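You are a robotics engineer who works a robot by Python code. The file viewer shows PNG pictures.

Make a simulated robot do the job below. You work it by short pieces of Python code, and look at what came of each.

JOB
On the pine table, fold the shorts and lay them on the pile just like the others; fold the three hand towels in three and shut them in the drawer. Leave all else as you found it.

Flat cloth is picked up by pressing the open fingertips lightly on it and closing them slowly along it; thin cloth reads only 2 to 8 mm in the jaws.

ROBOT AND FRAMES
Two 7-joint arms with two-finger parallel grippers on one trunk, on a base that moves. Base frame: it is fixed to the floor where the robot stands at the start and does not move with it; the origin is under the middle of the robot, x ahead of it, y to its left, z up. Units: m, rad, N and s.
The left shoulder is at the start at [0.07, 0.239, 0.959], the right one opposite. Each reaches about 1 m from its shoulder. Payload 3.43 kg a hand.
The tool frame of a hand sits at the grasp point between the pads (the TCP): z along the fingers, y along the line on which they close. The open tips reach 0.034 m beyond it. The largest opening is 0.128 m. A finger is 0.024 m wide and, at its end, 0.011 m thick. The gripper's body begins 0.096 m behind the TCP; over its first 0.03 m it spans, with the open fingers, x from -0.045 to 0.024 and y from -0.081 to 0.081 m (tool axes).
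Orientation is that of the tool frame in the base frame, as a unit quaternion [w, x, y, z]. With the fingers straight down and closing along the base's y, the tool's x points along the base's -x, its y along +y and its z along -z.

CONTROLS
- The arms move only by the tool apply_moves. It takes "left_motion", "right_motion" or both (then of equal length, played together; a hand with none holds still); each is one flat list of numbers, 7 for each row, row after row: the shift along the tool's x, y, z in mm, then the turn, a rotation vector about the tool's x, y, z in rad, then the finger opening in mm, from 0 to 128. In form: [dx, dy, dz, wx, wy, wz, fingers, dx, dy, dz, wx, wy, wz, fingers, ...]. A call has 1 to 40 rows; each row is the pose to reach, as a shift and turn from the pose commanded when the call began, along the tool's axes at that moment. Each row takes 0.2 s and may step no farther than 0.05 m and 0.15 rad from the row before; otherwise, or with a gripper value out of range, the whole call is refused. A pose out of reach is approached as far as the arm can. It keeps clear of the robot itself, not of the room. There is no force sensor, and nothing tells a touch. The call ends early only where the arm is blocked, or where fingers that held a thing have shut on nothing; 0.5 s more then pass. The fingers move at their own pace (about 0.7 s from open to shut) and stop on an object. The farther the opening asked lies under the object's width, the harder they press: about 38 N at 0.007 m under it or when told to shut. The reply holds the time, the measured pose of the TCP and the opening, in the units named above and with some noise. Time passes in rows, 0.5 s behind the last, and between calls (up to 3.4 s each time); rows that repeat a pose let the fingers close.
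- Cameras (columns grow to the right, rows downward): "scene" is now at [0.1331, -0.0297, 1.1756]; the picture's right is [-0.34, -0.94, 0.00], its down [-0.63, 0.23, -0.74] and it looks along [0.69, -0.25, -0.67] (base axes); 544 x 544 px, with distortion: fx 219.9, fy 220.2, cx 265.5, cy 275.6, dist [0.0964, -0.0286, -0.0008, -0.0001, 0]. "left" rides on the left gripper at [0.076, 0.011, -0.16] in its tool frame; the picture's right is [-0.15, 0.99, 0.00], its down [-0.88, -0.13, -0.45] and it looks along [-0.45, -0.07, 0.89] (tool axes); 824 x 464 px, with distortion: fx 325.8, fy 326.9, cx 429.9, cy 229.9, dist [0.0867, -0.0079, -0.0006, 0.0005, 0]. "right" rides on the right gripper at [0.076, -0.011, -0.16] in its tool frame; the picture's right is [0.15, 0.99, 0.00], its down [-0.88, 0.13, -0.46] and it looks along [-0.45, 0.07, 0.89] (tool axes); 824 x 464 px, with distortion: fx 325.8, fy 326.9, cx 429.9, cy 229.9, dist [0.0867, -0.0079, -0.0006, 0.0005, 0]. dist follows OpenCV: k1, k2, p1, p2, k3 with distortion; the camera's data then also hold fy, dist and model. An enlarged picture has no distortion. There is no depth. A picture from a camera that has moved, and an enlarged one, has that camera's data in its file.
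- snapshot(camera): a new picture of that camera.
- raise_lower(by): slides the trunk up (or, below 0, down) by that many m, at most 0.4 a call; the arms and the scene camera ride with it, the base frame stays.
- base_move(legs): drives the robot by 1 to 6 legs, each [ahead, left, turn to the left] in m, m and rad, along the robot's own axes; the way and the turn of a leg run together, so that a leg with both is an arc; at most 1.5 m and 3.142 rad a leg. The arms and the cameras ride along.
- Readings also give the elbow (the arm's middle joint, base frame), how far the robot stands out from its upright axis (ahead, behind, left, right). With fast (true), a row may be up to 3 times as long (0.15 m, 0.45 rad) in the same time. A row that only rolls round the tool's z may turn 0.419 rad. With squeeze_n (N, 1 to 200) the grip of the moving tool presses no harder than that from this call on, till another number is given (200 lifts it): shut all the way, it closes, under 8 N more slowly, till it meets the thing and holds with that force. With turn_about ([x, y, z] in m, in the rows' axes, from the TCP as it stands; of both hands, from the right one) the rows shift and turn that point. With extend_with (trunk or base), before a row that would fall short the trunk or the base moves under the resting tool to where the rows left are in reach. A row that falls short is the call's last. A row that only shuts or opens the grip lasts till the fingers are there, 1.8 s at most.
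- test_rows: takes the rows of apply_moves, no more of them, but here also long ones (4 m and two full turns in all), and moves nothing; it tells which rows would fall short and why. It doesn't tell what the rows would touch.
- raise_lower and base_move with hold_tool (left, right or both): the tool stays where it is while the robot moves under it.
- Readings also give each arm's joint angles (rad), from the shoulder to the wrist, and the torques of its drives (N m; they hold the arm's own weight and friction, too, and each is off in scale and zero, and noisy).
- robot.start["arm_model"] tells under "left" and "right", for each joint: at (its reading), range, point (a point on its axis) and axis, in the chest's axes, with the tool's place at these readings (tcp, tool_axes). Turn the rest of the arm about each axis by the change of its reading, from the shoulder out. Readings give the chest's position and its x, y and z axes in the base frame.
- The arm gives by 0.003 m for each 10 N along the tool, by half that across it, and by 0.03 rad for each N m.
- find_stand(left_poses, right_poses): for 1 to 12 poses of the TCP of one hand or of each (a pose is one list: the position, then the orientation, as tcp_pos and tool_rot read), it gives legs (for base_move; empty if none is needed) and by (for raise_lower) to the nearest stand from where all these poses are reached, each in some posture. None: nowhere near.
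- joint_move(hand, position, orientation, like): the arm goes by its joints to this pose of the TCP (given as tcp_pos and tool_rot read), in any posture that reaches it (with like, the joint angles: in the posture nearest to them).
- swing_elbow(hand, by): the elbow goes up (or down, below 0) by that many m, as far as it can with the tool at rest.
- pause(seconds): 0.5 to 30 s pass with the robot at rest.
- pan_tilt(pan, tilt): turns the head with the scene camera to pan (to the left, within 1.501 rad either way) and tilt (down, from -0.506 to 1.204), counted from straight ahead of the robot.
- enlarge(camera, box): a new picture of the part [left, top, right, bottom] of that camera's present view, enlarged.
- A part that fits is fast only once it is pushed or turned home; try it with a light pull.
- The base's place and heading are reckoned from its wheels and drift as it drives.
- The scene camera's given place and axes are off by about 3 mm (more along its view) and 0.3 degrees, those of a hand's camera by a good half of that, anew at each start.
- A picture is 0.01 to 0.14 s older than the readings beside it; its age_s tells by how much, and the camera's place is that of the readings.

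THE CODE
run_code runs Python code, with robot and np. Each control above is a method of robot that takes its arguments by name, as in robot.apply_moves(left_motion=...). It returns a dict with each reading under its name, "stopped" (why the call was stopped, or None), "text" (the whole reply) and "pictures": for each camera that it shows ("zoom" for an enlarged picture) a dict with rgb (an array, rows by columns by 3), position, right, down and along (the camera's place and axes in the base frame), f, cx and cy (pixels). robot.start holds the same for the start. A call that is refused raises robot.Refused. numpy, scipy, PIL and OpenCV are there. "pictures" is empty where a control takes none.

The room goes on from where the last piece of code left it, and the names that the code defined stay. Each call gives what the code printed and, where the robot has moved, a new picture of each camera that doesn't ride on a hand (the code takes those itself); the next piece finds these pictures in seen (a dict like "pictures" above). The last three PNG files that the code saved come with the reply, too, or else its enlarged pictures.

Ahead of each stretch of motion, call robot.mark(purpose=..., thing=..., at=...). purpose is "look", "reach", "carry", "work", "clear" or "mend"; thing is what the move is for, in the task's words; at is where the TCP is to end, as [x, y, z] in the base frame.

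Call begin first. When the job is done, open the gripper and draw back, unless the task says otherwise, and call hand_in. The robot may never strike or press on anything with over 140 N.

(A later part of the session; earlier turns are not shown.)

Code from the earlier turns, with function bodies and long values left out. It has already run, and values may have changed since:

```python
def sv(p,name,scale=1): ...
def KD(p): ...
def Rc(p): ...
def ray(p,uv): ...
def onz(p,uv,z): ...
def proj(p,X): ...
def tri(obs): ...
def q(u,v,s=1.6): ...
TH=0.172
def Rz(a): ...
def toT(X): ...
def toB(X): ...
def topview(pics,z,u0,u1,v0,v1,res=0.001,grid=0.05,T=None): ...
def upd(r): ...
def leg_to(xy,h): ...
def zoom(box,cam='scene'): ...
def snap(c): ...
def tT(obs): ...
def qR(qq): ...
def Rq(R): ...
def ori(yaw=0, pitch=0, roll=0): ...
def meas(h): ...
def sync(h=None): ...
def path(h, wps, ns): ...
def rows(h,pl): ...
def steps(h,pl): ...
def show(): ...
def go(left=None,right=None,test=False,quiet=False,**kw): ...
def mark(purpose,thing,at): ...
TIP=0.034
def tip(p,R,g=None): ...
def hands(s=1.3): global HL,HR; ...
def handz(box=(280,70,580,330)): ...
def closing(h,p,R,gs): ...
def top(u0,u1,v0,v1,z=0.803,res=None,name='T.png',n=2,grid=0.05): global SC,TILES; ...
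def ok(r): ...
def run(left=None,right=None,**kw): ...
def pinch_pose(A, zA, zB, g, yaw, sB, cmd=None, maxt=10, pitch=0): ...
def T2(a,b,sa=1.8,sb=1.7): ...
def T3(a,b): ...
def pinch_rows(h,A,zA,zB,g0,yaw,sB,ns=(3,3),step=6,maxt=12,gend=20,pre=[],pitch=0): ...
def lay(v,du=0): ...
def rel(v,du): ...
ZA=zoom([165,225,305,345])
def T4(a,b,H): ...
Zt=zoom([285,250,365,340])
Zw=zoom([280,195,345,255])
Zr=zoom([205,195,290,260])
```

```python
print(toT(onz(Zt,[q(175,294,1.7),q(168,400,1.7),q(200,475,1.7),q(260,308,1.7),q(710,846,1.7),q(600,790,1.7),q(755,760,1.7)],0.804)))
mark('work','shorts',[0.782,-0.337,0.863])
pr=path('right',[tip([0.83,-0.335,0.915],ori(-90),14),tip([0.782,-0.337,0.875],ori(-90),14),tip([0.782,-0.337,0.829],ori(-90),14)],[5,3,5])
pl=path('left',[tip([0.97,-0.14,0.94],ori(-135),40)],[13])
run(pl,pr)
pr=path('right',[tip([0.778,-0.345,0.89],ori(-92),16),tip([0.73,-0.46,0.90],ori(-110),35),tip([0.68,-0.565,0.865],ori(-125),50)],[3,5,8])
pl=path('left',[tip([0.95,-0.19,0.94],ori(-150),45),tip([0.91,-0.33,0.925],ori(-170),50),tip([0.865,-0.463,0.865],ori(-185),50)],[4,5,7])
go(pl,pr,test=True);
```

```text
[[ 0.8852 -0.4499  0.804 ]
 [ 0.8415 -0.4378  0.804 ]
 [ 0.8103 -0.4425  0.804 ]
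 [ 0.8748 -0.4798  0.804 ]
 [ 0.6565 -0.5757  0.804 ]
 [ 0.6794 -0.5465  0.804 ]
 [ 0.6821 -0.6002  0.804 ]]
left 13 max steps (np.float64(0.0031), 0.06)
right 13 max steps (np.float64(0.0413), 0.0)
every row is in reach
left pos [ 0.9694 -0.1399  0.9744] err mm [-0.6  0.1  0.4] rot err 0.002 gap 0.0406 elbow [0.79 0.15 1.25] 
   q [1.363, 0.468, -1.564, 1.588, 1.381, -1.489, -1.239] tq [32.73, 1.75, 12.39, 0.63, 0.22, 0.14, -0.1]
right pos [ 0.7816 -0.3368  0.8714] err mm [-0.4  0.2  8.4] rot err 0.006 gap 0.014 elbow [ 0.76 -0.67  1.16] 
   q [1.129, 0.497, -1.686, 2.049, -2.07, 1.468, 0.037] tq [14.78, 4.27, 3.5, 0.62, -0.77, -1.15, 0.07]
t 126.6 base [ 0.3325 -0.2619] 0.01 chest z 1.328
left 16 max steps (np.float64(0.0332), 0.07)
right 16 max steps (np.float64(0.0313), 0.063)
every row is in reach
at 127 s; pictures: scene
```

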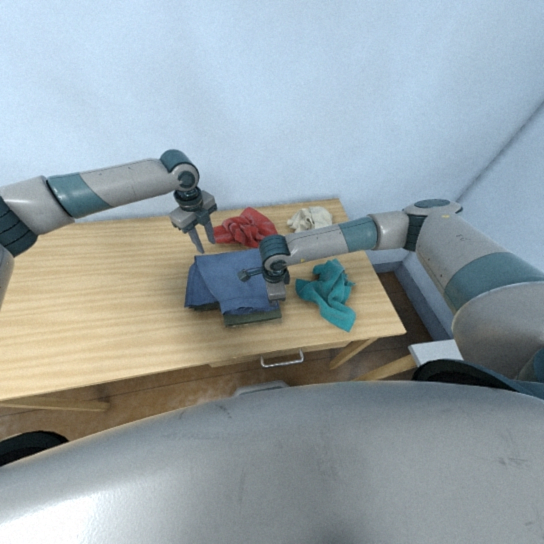

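```python
mark('reach','teal hand towel',[0.77,-0.51,0.90])
go(pl,pr)
hands(1.5)
sv(zoom([175,230,300,340]),'Z.png',1.4)
```

```text
left pos [ 0.8651 -0.4621  0.8987] err mm [ 0.1  0.9 -0.3] rot err 0.002 gap 0.0496 elbow [ 0.8  -0.13  1.2 ] 
   q [1.264, -0.197, -1.7, 1.248, 1.3, -1.412, -1.752] tq [28.72, -6.45, 10.76, 1.2, 0.12, 0.2, -0.05]
right pos [ 0.6803 -0.5638  0.8987] err mm [ 0.3  1.2 -0.3] rot err 0.003 gap 0.0501 elbow [ 0.58 -0.88  1.22] 
   q [1.018, 1.154, -1.648, 2.443, -2.171, 1.382, 0.405] tq [12.24, 10.92, 6.73, 5.56, -0.04, -0.02, 0.08]
t 131.6 base [ 0.3325 -0.2619] 0.01 chest z 1.3267
at 132 s; pictures: scene, L.png, R.png, Z.png
```

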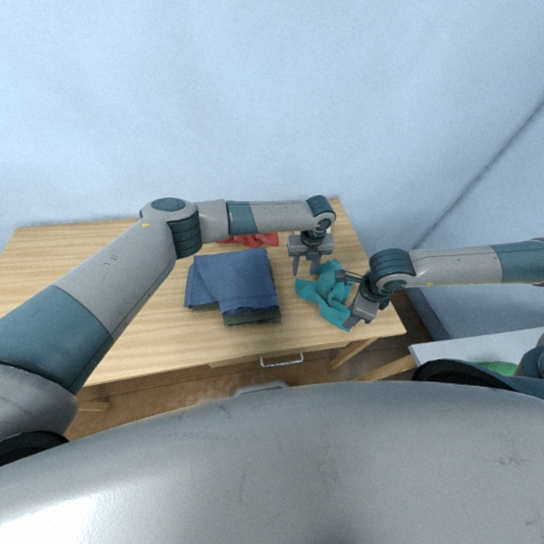

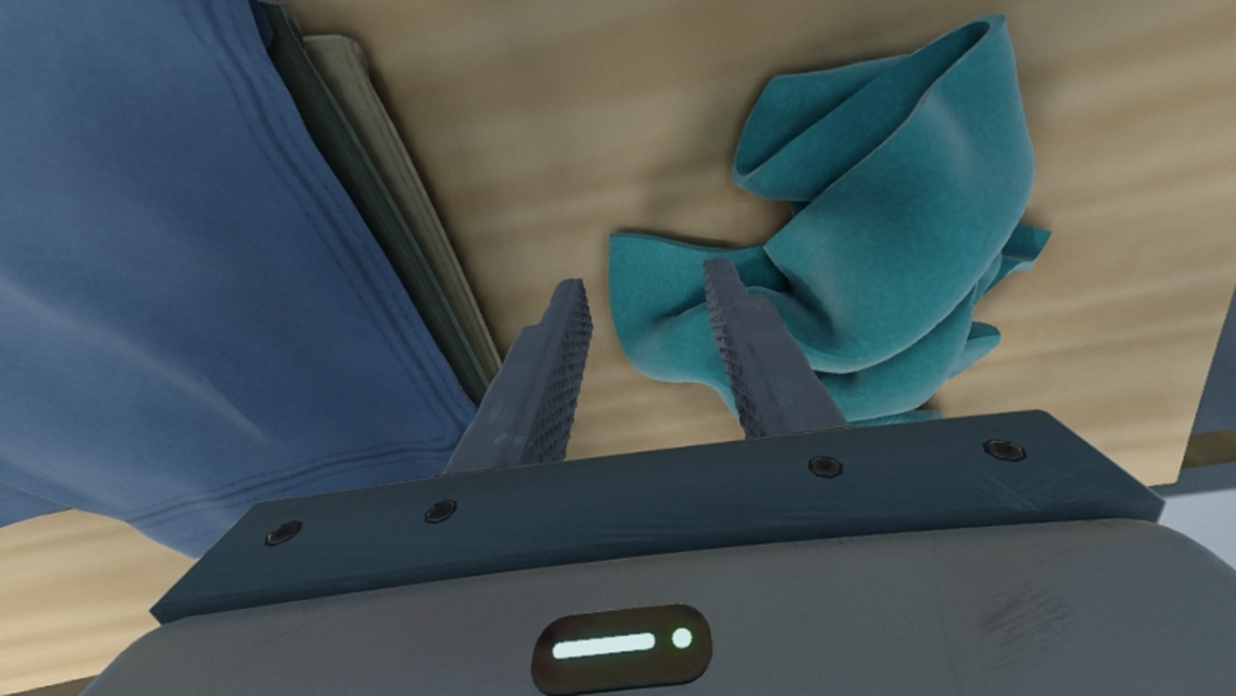

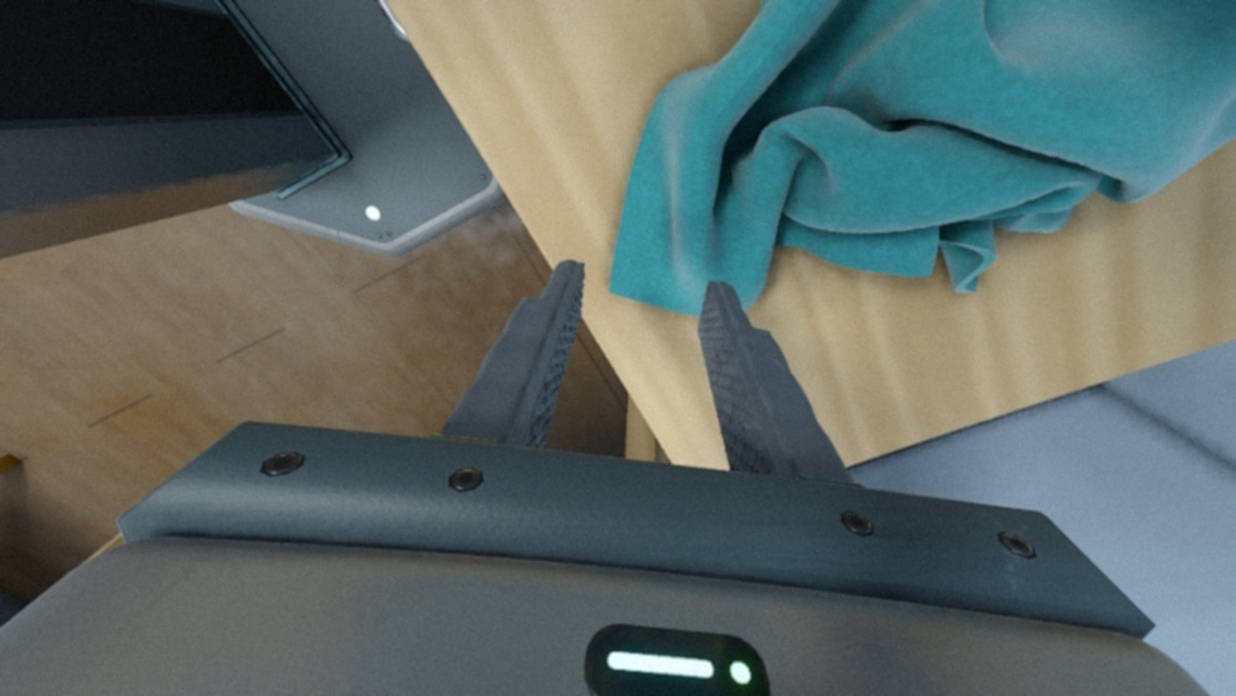

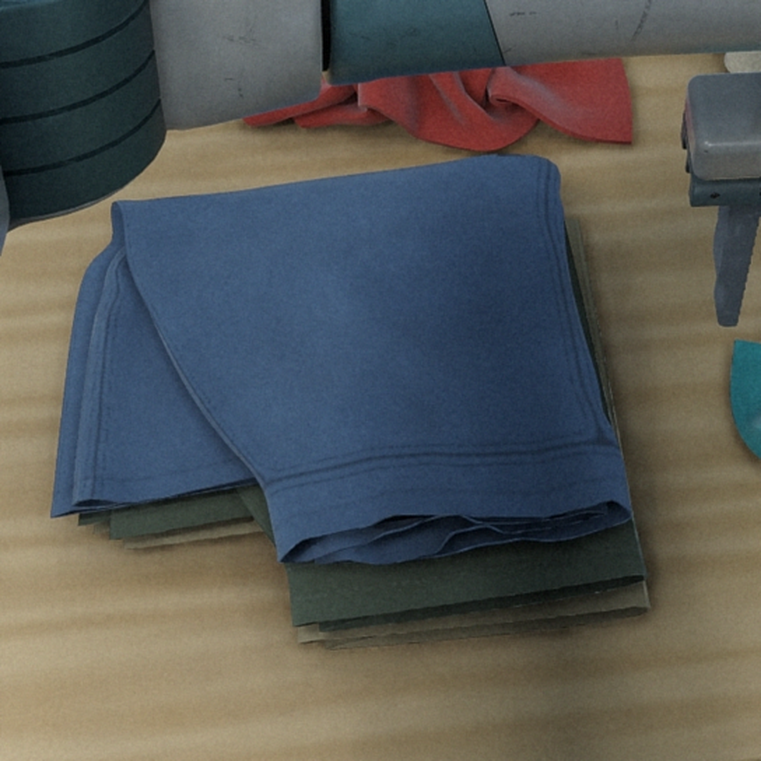

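```python
s=1.5
print('C1',tT([(Zt,q(175,294,1.7)),(HL,q(610,234,s))]))
print('C2',tT([(Zt,q(710,846,1.7)),(HR,q(609,291,s))]))
print('C3?',tT([(Zt,q(736,382,1.7)),(HR,q(930,276,s))]),'C4?',tT([(Zt,q(779,345,1.7)),(HR,q(975,291,s)),(HL,q(1051,232,s))]))
for z in(0.804,0.81):
  print(toT(onz(HL,[q(610,234,s),q(610,300,s),q(625,355,s),q(690,243,s)],z)))
  print(toT(onz(HR,[q(609,291,s),q(622,215,s),q(640,140,s),q(690,314,s)],z)))
```

```text
C1 (array([ 0.8822, -0.4484,  0.8093]), [0.0003, 0.0003])
C2 (array([ 0.6544, -0.5712,  0.8122]), [0.001, 0.001])
C3? (array([ 0.7867, -0.6075,  0.8681]), [0.0024, 0.0024]) C4? (array([ 0.829 , -0.6608,  0.8064]), [0.0026, 0.0022, 0.0006])
[[ 0.8811 -0.4475  0.804 ]
 [ 0.8457 -0.4377  0.804 ]
 [ 0.8101 -0.4372  0.804 ]
 [ 0.8667 -0.4872  0.804 ]]
[[ 0.6527 -0.5727  0.804 ]
 [ 0.6783 -0.5395  0.804 ]
 [ 0.7021 -0.5126  0.804 ]
 [ 0.6872 -0.6052  0.804 ]]
[[ 0.8825 -0.4482  0.81  ]
 [ 0.8479 -0.4387  0.81  ]
 [ 0.8132 -0.4382  0.81  ]
 [ 0.8685 -0.487   0.81  ]]
[[ 0.6541 -0.5708  0.81  ]
 [ 0.6791 -0.5384  0.81  ]
 [ 0.7024 -0.5122  0.81  ]
 [ 0.6878 -0.6026  0.81  ]]
at 132 s; pictures: none, as the robot has not moved
```

```python
def az(a): return np.array([np.cos(np.radians(a)),np.sin(np.radians(a))])
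A1=np.array([0.882,-0.448])+0.019*az(164)+0.035*az(254)
A2=np.array([0.654,-0.571])+0.019*az(52)+0.037*az(322)
print(A1,A2)
mark('reach','teal hand towel',[0.77,-0.52,0.836])
pl=pinch_rows('left',A1,0.8015,0.7995,48,-196,-1,gend=16,step=5,maxt=6)
pr=pinch_rows('right',A2,0.8015,0.7995,50,-128,-1,gend=16,step=5,maxt=6)
run(pl,pr)
handz()
```

```text
[ 0.8541 -0.4764] [ 0.6949 -0.5788]
left 15 max steps (np.float64(0.0188), 0.065)
right 15 max steps (np.float64(0.0182), 0.022)
every row is in reach
left pos [ 0.857  -0.4651  0.8365] err mm [0.3 2.1 1.8] rot err 0.004 gap 0.0067 elbow [ 0.78 -0.12  1.16] 
   q [1.159, -0.171, -1.726, 1.199, 1.253, -1.264, -1.998] tq [26.14, -9.33, 9.39, 1.29, 0.21, 0.45, 0.07]
right pos [ 0.6867 -0.5695  0.8375] err mm [-0.7  3.4  2.8] rot err 0.006 gap 0.0084 elbow [ 0.58 -0.86  1.18] 
   q [0.899, 1.098, -1.703, 2.354, -2.424, 1.349, 0.51] tq [11.27, 13.33, 5.06, 2.95, -0.31, 0.15, 0.03]
t 134.9 base [ 0.3325 -0.2618] 0.01 chest z 1.3265
at 135 s; pictures: scene, H.png
```

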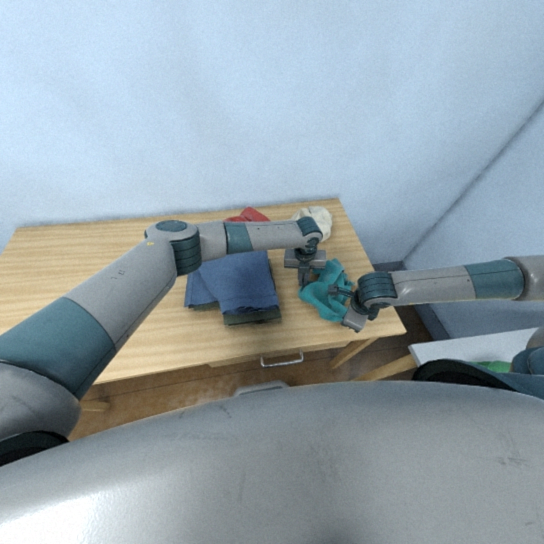

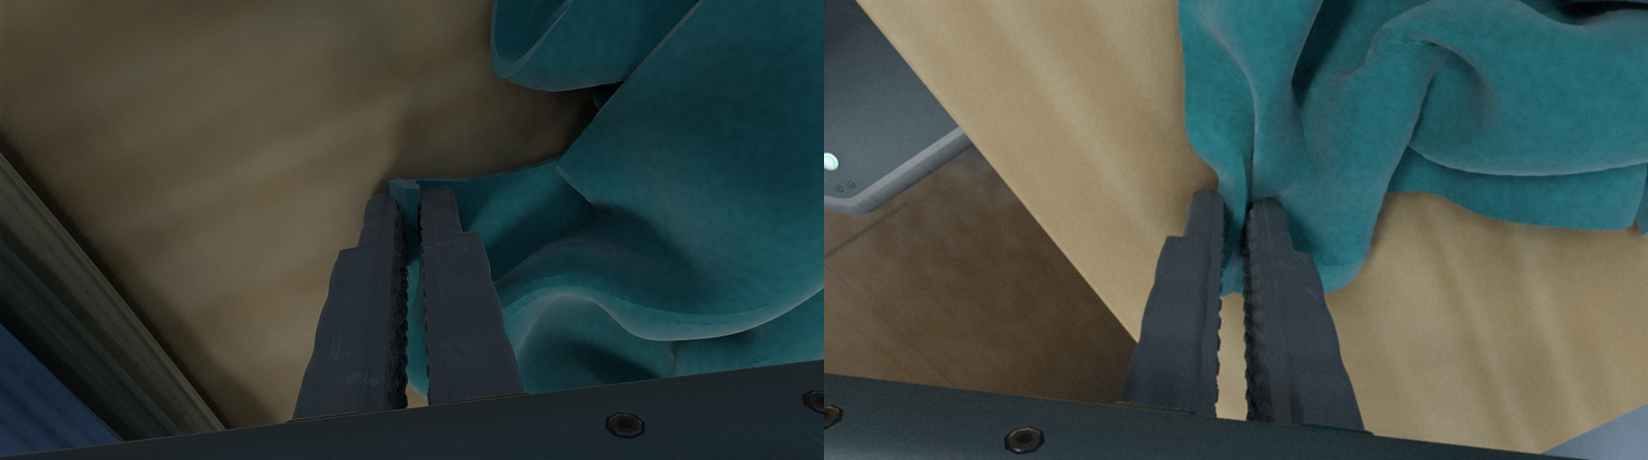

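```python
mark('carry','teal hand towel',[0.90,-0.49,1.39])
pl=path('left',[tip([0.85,-0.445,0.93],ori(-165),0),tip([0.85,-0.40,1.10],ori(-118,0,15),0),tip([0.88,-0.375,1.25],ori(-95,0,38),0),tip([0.92,-0.365,1.39],ori(-90,0,55),0)],[6,7,6,6])
pr=path('right',[tip([0.71,-0.595,0.93],ori(-122),0),tip([0.785,-0.62,1.10],ori(-105,0,15),0),tip([0.87,-0.613,1.25],ori(-92,0,38),0),tip([0.92,-0.605,1.39],ori(-90,0,55),0)],[6,7,6,6])
print([round(float(np.linalg.norm(a[0]+a[1].apply([0,0,TIP])-b[0]-b[1].apply([0,0,TIP]))),3) for a,b in zip(pl,pr)])
run(pl,pr)
hands(1.0)
```

```text
[0.198, 0.199, 0.2, 0.202, 0.203, 0.205, 0.207, 0.209, 0.213, 0.218, 0.222, 0.227, 0.229, 0.231, 0.232, 0.234, 0.236, 0.237, 0.238, 0.239, 0.24, 0.241, 0.241, 0.241, 0.24]
left 25 max steps (np.float64(0.0258), 0.123)
right 25 max steps (np.float64(0.0277), 0.077)
every row is in reach
left pos [ 0.8912 -0.3644  1.4096] err mm [-1.   0.6  0.1] rot err 0.001 gap 0.0056 elbow [ 0.75 -0.03  1.58] 
   q [2.185, 0.045, -1.531, 1.922, 1.248, -1.702, 0.271] tq [24.91, 6.16, 10.99, -4.35, -0.47, -0.16, 0.02]
right pos [ 0.8911 -0.6036  1.4091] err mm [-1.   1.4 -0.4] rot err 0.002 gap 0.0042 elbow [ 0.59 -0.88  1.39] 
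   q [1.838, 1.185, -1.1, 2.328, -1.88, 1.611, -0.492] tq [14.69, -0.26, 7.9, -3.15, -0.93, -0.66, 0.0]
t 141.3 base [ 0.3325 -0.2619] 0.01 chest z 1.327
at 142 s; pictures: scene, L.png, R.png
```

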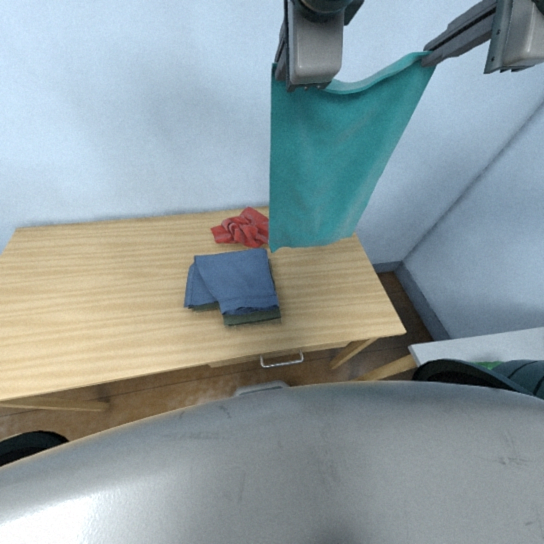

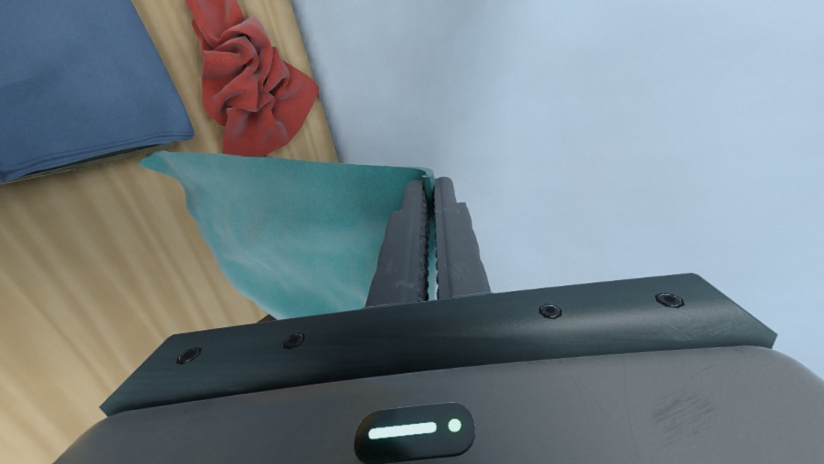

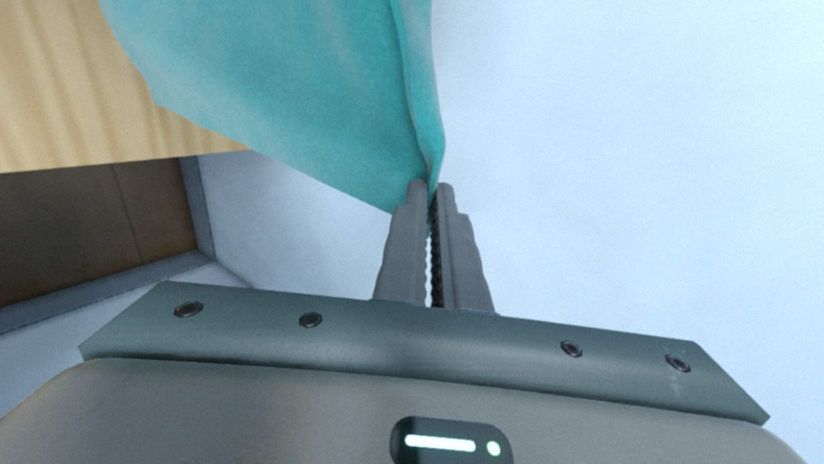

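```python
handz((330,100,530,270))
ZA=zoom([230,30,470,270]); sv(ZA,'Z.png',1.8)
SC=snap('scene')
print('BL',tT([(SC,(271,253)),(HL,(139,163))]))
print('BR',tT([(SC,(352,236)),(HR,(157,104))]))
```

```text
BL (array([ 0.8948, -0.354 ,  0.9654]), [0.002, 0.002])
BR (array([ 0.9421, -0.6394,  0.9478]), [0.0023, 0.0023])
at 144 s; pictures: H.png, Z.png
```

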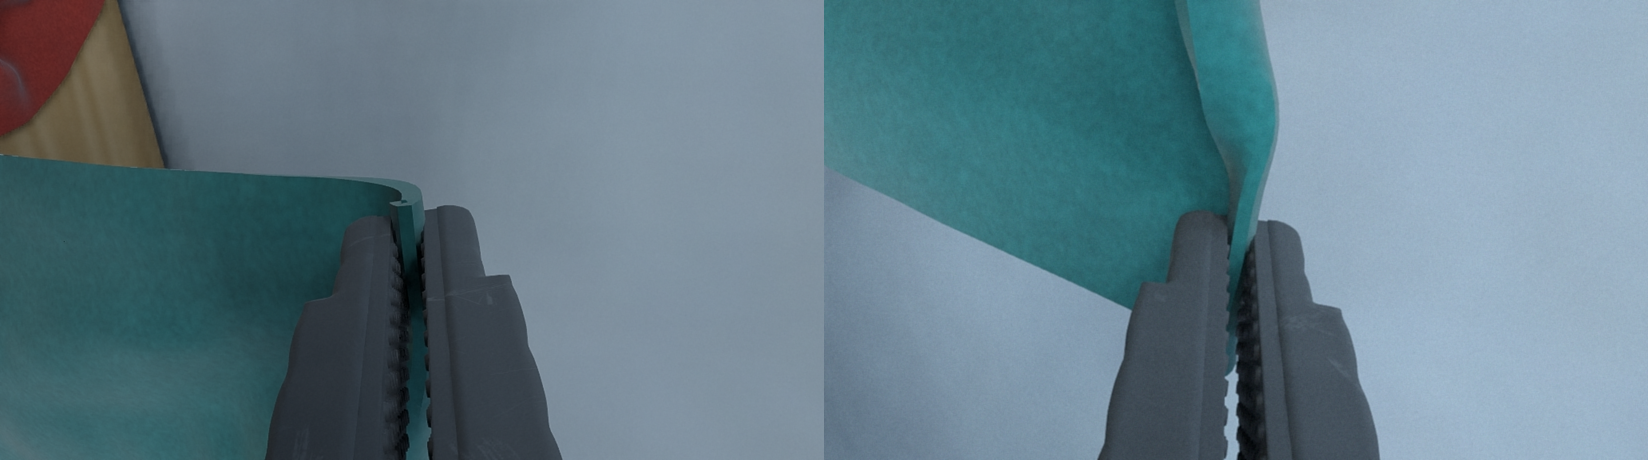

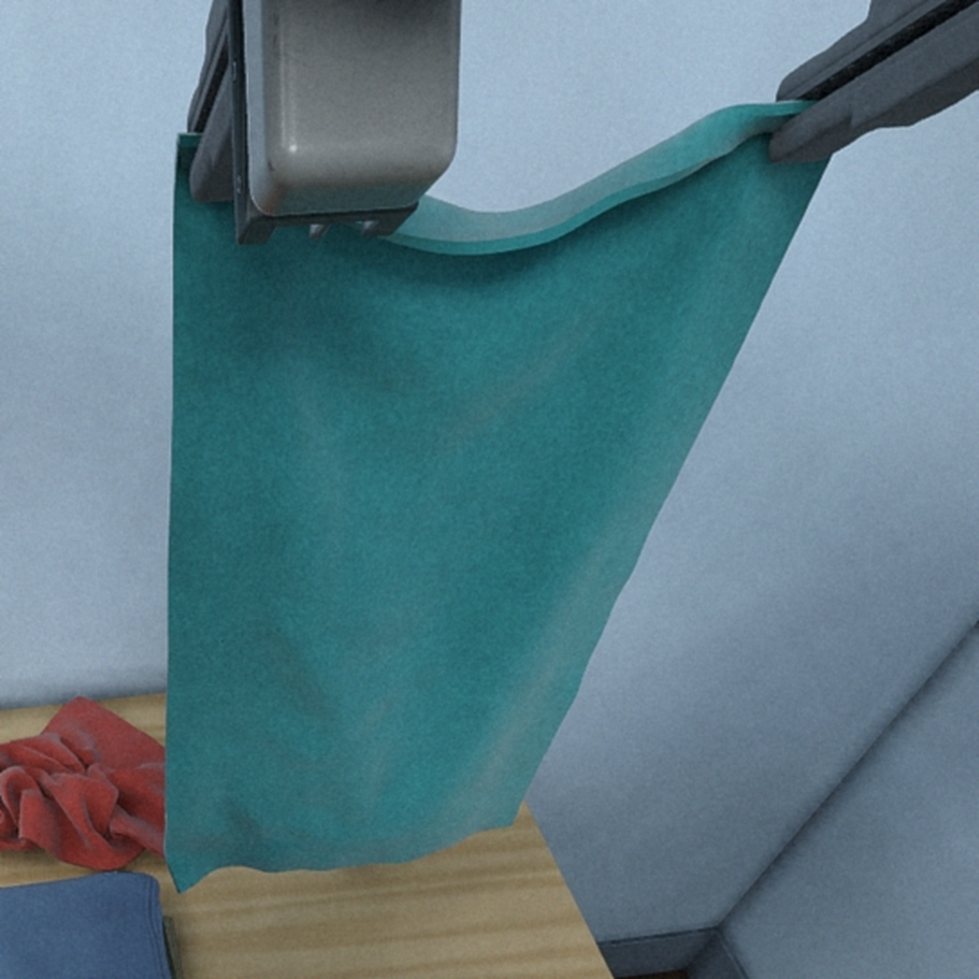

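```python
mark('carry','teal hand towel',[0.63,0.47,0.96])
r=upd(robot.base_move(legs=[leg_to(toB([0.32,0.43,0]),TH)])); print(r['stopped']); sync(); show()
def both(wl,vc,w,ns,dul=0,dur=0):
    # wl: (u,z,roll,gap[,v]) for the two hands side by side
    out=[]
    for h,sg,du in(('left',1,dul),('right',-1,dur)):
        out.append(path(h,[tip([x[0]+du,(x[4] if len(x)>4 else vc)+sg*w/2,x[1]],ori(-90,0,x[2]),x[3]) for x in wl],ns))
    return out
VC=0.47;W=0.262
pl,pr=both([(1.06,1.33,55,0,0.40),(1.13,1.27,52,0),(1.09,1.22,46,0),(0.95,1.09,28,0),(0.80,0.985,8,0),(0.63,0.925,-10,0)],VC,W,[8,5,3,7,7,8])
go(pl,pr,test=True);
```

```text
None
left pos [0.8828 0.3411 1.4097] err mm [0. 0. 0.] rot err 0.000 gap 0.0056 elbow [0.75 0.68 1.58] 
   q [2.185, 0.045, -1.531, 1.922, 1.246, -1.702, 0.271] tq [23.97, 6.32, 10.93, -4.53, -0.5, -0.09, -0.12]
right pos [0.8766 0.1017 1.4095] err mm [0. 0. 0.] rot err 0.000 gap 0.0042 elbow [ 0.57 -0.17  1.39] 
   q [1.84, 1.185, -1.1, 2.327, -1.88, 1.611, -0.492] tq [14.37, -0.16, 7.72, -2.64, -0.98, -0.75, 0.02]
t 148.1 base [0.334  0.4567] -0.016 chest z 1.3271
left 38 max steps (np.float64(0.0363), 0.05)
right 38 max steps (np.float64(0.0336), 0.05)
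every row is in reach
at 148 s; pictures: scene
```

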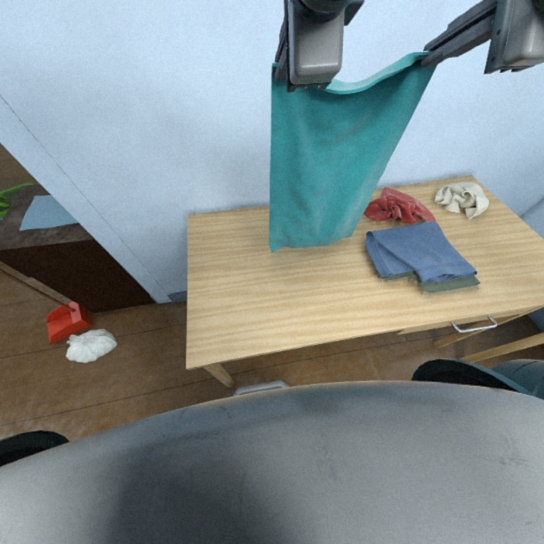

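```python
print(toT(onz(seen['scene'],[(186.5,367),(189,215),(400,329)],0.80)))
go(pl,pr)
top(0.58,1.25,0.2,0.72,z=0.804,grid=0.02); hands(1.0)
```

```text
[[ 0.6257  0.6574  0.8   ]
 [ 1.2955  0.6602  0.8   ]
 [ 0.6294 -0.0334  0.8   ]]
left pos [0.6352 0.6009 0.9584] err mm [-0.7 -0.1 -0.1] rot err 0.005 gap 0.0056 elbow [0.77 0.92 1.26] 
   q [1.424, 0.63, -1.941, 2.508, 1.286, -1.344, 0.351] tq [22.26, 2.37, 7.78, 2.14, 0.49, -0.14, -0.01]
right pos [0.6355 0.3403 0.9591] err mm [-0.4  1.3  0.6] rot err 0.013 gap 0.0042 elbow [0.73 0.01 1.15] 
   q [1.079, 0.569, -1.532, 2.464, -1.855, 1.696, 0.288] tq [17.66, 5.97, 6.75, 4.5, 0.55, 0.2, 0.0]
t 157.6 base [0.334  0.4567] -0.016 chest z 1.3263
at 158 s; pictures: scene, T.png, L.png, R.png
```

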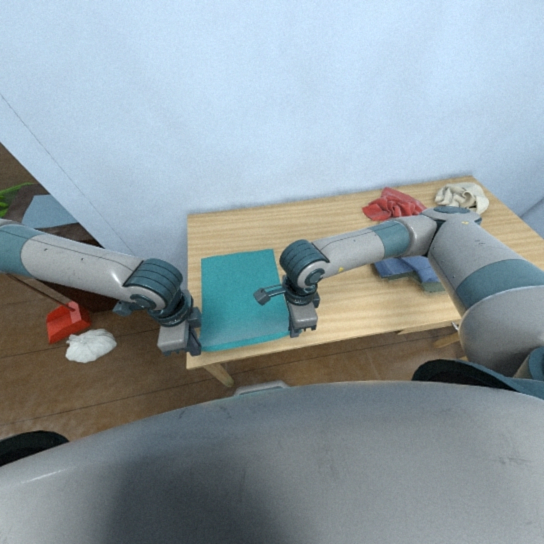

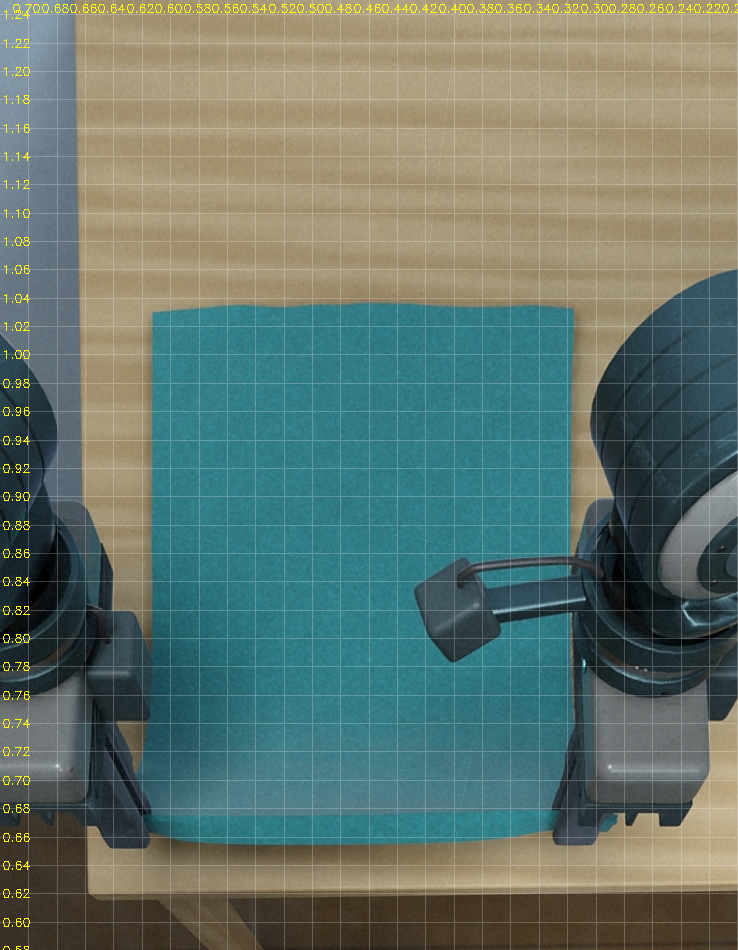

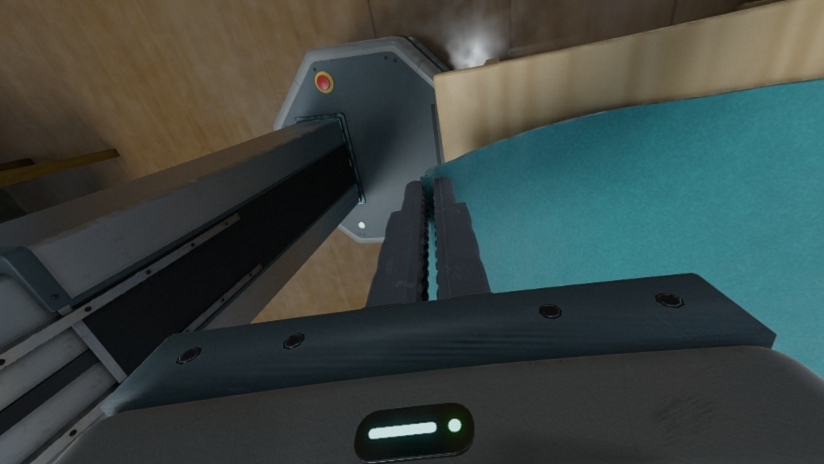

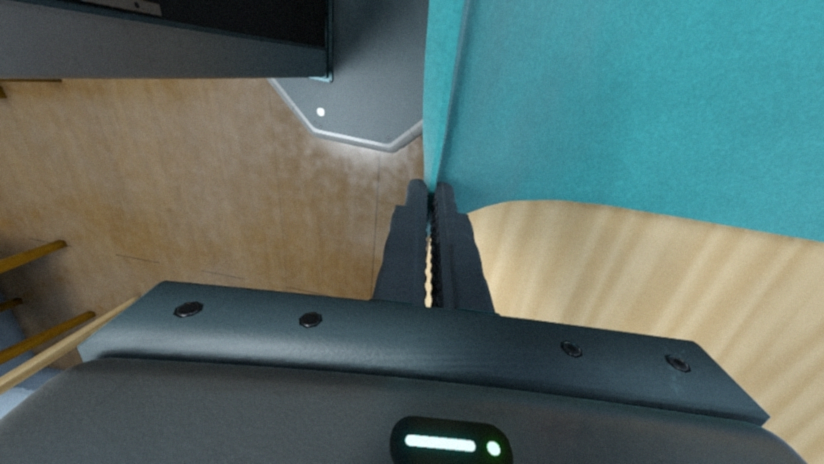

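```python
print(toT(onz(HL,[(820,80),(620,108)],0.804)),toT(onz(HR,[(820,240),(600,205)],0.804)))
mark('work','teal hand towel',[0.84,0.47,0.845])
VC=0.468
pl,pr=both([(0.69,0.912,-16,0),(0.755,0.885,-28,0),(0.80,0.848,-42,0),(0.816,0.824,-50,0)],VC,W,[4,4,4,3])
run(pl,pr)
top(0.62,1.12,0.25,0.68,z=0.806,grid=0.02); hands(1.0)
```

```text
[[0.888  0.615  0.804 ]
 [0.7696 0.6163 0.804 ]] [[0.9464 0.3211 0.804 ]
 [0.776  0.3186 0.804 ]]
left 15 max steps (np.float64(0.0202), 0.061)
right 15 max steps (np.float64(0.0202), 0.061)
every row is in reach
left pos [0.843  0.5975 0.8455] err mm [ 1.  -1.5 -0.4] rot err 0.006 gap 0.0056 elbow [0.79 0.79 1.17] 
   q [1.206, 0.302, -1.855, 1.016, 2.053, -1.709, -0.88] tq [31.42, 0.96, 8.4, -0.32, 0.28, -0.69, -0.03]
right pos [0.8433 0.3368 0.8456] err mm [ 1.2 -0.2 -0.3] rot err 0.014 gap 0.0042 elbow [0.77 0.14 1.14] 
   q [1.105, 0.237, -1.613, 0.956, -1.286, 1.833, -0.834] tq [27.75, 3.76, 6.64, 2.25, 0.32, 1.01, -0.05]
t 162.7 base [0.334  0.4567] -0.016 chest z 1.3269
at 163 s; pictures: scene, T.png, L.png, R.png
```

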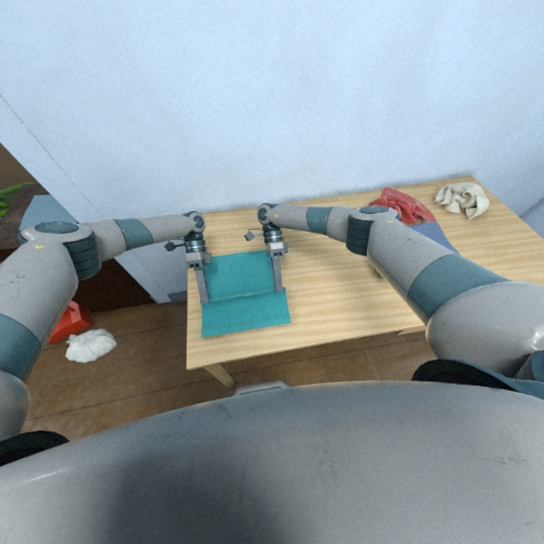

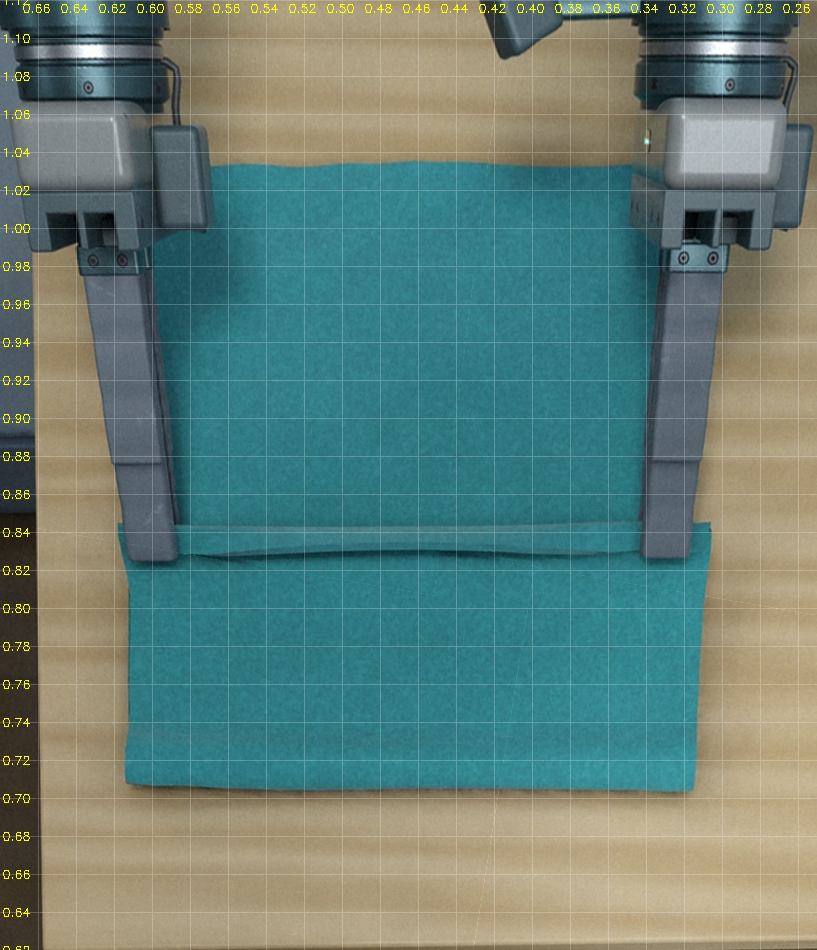

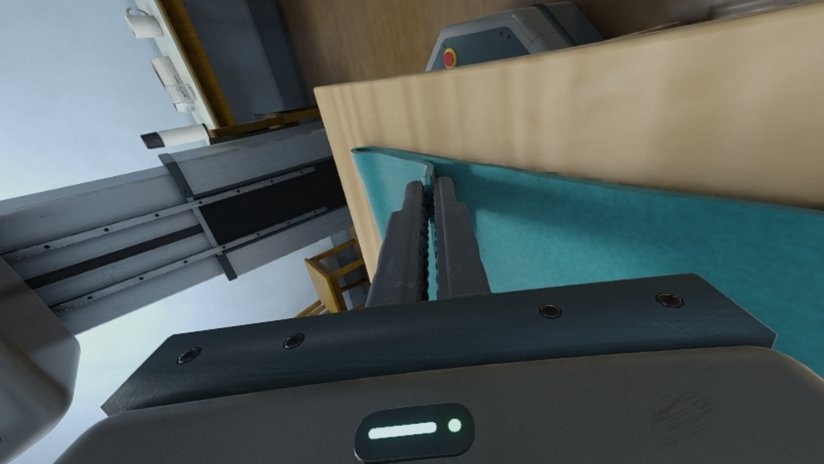

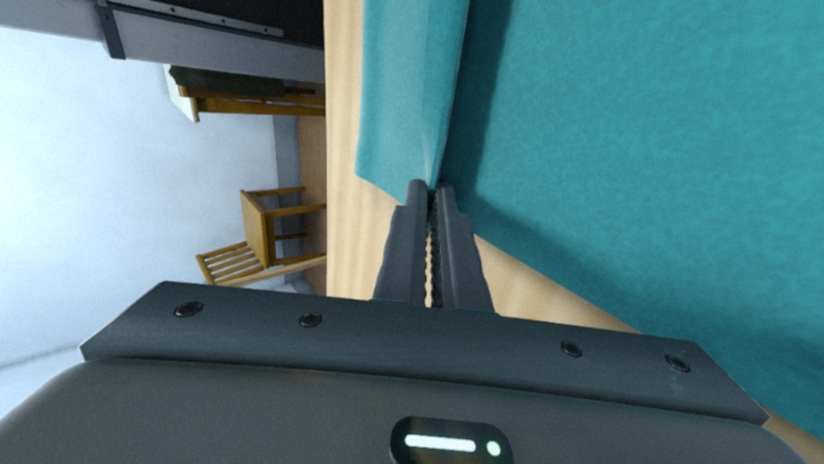

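```python
mark('clear','teal hand towel',[1.02,0.468,0.875])
def side(wl,vc,w): return [[tip([x[0],vc+sg*w/2,x[1]],ori(-90,0,x[2]),x[3]) for x in wl] for sg in(1,-1)]
pl,pr=side([(0.816,0.825,-50,24),(0.816,0.825,-50,24),(0.824,0.825,-46,24),(0.834,0.823,-40,24),(0.846,0.821,-33,24),(0.860,0.818,-26,24),(0.876,0.816,-19,24),(0.895,0.822,-13,26),(0.92,0.835,-8,30),(0.95,0.845,-5,36),(0.98,0.848,-4,42),(1.005,0.845,-3,46),(1.02,0.84,-3,48)],VC,W)
run(pl,pr)
top(0.62,1.12,0.25,0.68,z=0.806,grid=0.02); hands(1.0)
```

```text
left 13 max steps (np.float64(0.03), 0.122)
right 13 max steps (np.float64(0.03), 0.122)
every row is in reach
left pos [1.0222 0.5977 0.8731] err mm [ 0.4 -1.3 -0.9] rot err 0.002 gap 0.0484 elbow [0.81 0.82 1.25] 
   q [1.403, 0.372, -1.895, 1.213, 1.597, -1.187, -0.7] tq [33.95, 0.02, 10.79, -1.16, 0.13, 0.13, 0.06]
right pos [1.0228 0.3362 0.8734] err mm [ 1.1 -0.8 -0.6] rot err 0.002 gap 0.0493 elbow [0.79 0.11 1.2 ] 
   q [1.264, 0.312, -1.613, 1.155, -1.752, 1.36, -0.721] tq [28.74, 3.26, 8.5, 2.61, -0.01, -0.17, 0.08]
t 166.4 base [0.334  0.4567] -0.016 chest z 1.3272
at 166 s; pictures: scene, T.png, L.png, R.png
```

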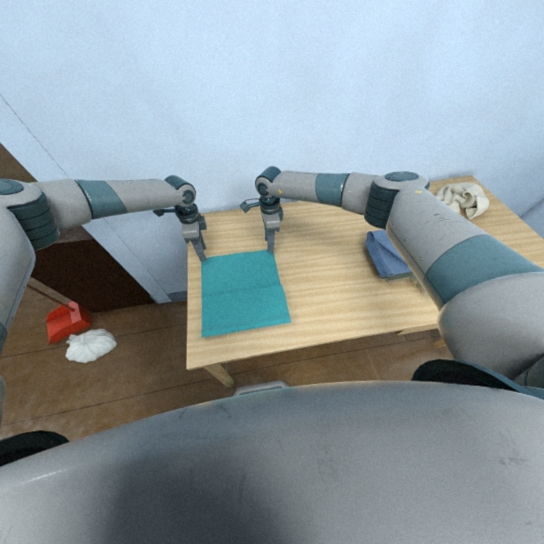

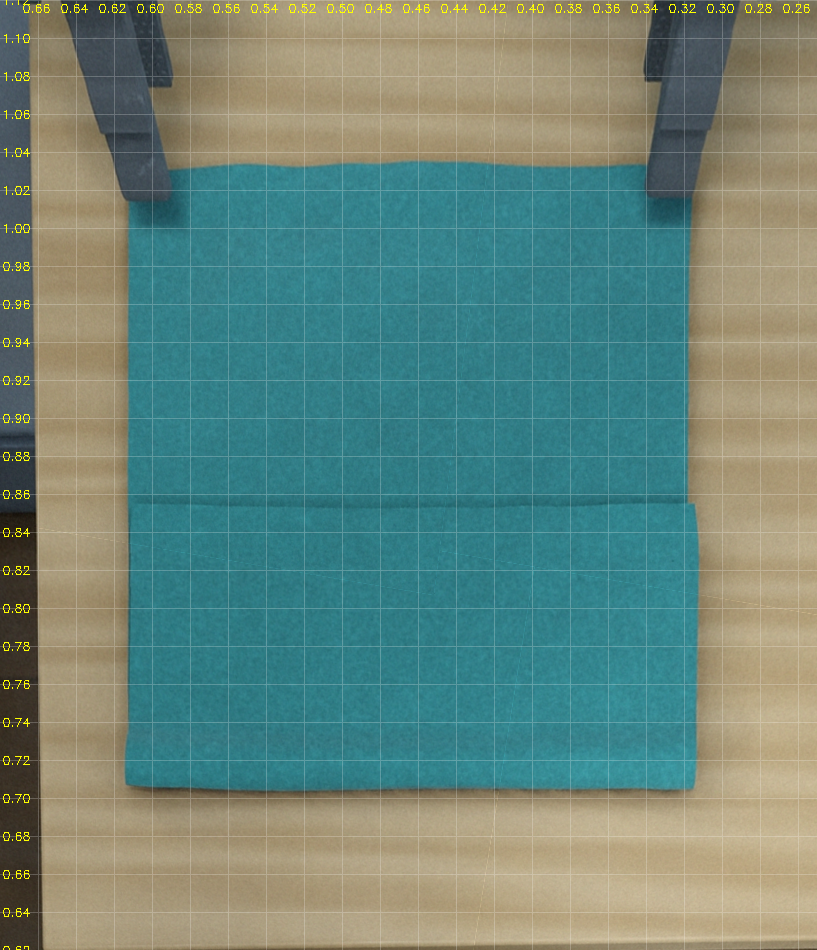

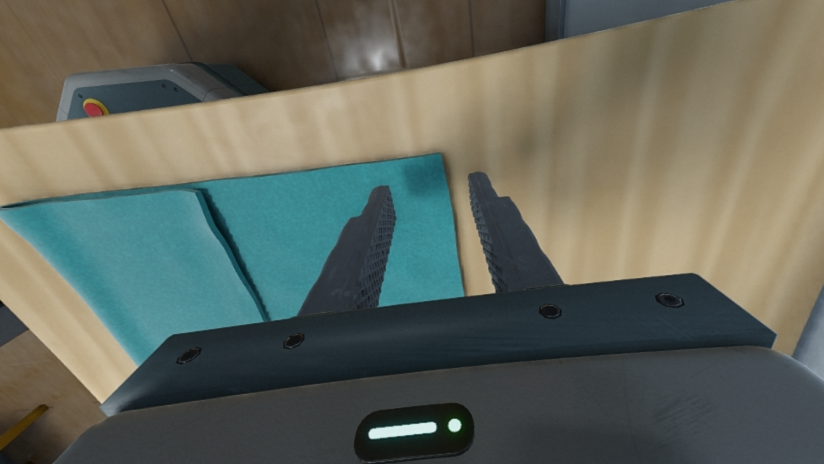

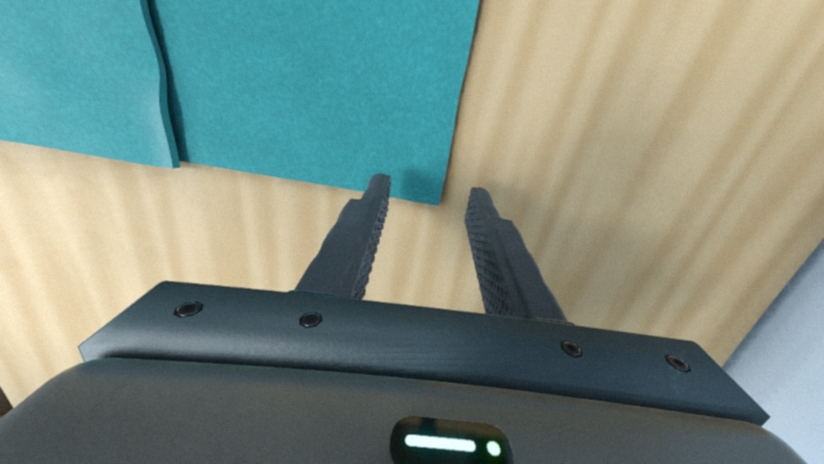

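```python
cl=toT(onz(HL,[(441,153)],0.804))[0]; cr=toT(onz(HR,[(440,205)],0.804))[0]; print(cl,cr)
mark('reach','teal hand towel',[1.003,0.468,0.836])
AL=(cl[0]-0.035,cl[1]-0.019); AR=(cr[0]-0.035,cr[1]+0.019)
pl=pinch_rows('left',AL,0.8015,0.7995,48,-90,1,ns=(1,3),gend=16,step=5,maxt=6)
pr=pinch_rows('right',AR,0.8015,0.7995,48,-90,1,ns=(1,3),gend=16,step=5,maxt=6)
run(pl,pr)
handz()
```

```text
[1.0297 0.6157 0.804 ] [1.0291 0.3183 0.804 ]
left 13 max steps (np.float64(0.0197), 0.018)
right 13 max steps (np.float64(0.0196), 0.018)
every row is in reach
left pos [1.0057 0.5953 0.8367] err mm [ 1.5 -1.4  2. ] rot err 0.005 gap 0.007 elbow [0.81 0.81 1.22] 
   q [1.335, 0.353, -1.881, 1.164, 1.593, -1.187, -0.726] tq [29.57, 1.84, 8.4, 0.31, 0.27, -0.13, -0.03]
right pos [1.0052 0.337  0.8365] err mm [ 1.6 -0.3  1.8] rot err 0.007 gap 0.0101 elbow [0.79 0.12 1.18] 
   q [1.211, 0.293, -1.621, 1.108, -1.742, 1.344, -0.745] tq [24.54, 3.9, 6.75, 2.7, 0.28, 0.1, 0.05]
t 169.6 base [0.334  0.4567] -0.016 chest z 1.3272
at 170 s; pictures: scene, H.png
```

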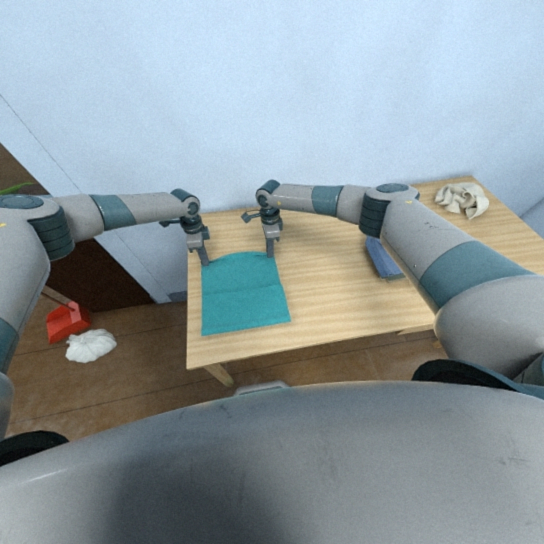

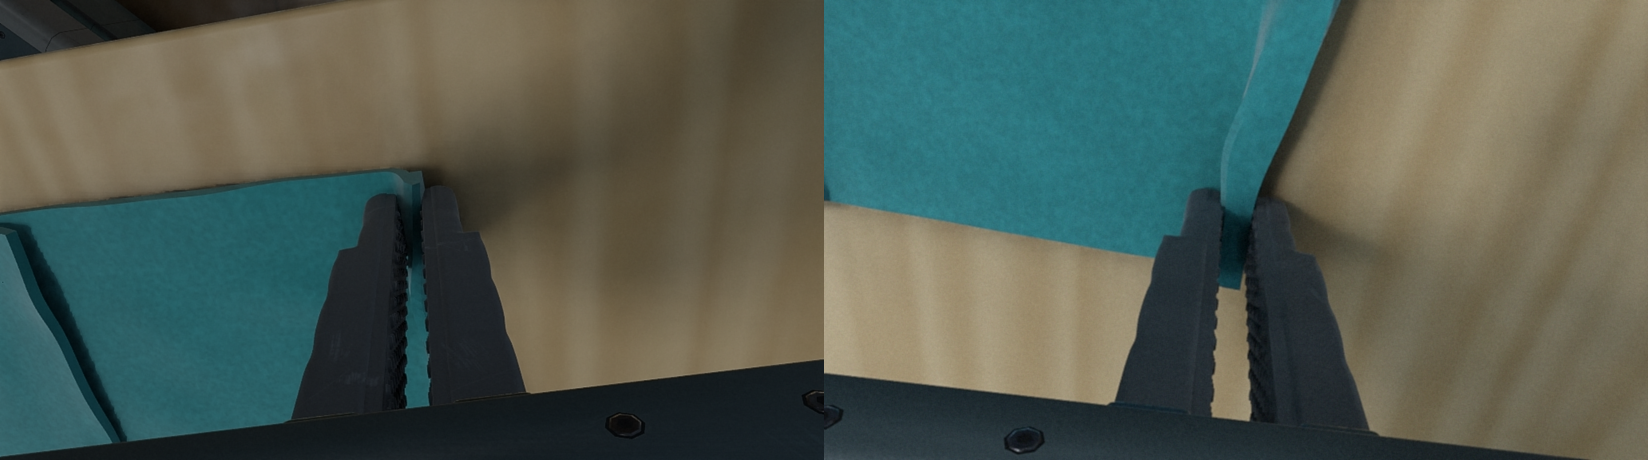

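```python
mark('work','teal hand towel',[0.716,0.467,0.855])
VC=(AL[1]+AR[1])/2; W=AL[1]-AR[1]
pl,pr=both([(0.975,0.85,0,0),(0.92,0.90,10,0),(0.86,0.915,20,0),(0.795,0.89,32,0),(0.755,0.855,41,0),(0.741,0.834,46,0)],VC,W,[3,3,3,3,3,3])
run(pl,pr)
top(0.62,1.0,0.25,0.68,z=0.812,grid=0.02); hands(1.0)
```

```text
left 18 max steps (np.float64(0.0286), 0.07)
right 18 max steps (np.float64(0.0286), 0.07)
right hand would fall short: row 16, 17, 18 (row 16: joint 3, 5 at its end (1 is at the shoulder); short by 0.013 m and 0.035 rad; another posture of the arm reaches the last pose; with extend_with the robot looks for a place from which the rows are in reach)
NOT RUN
at 170 s; pictures: scene, T.png, L.png, R.png
```

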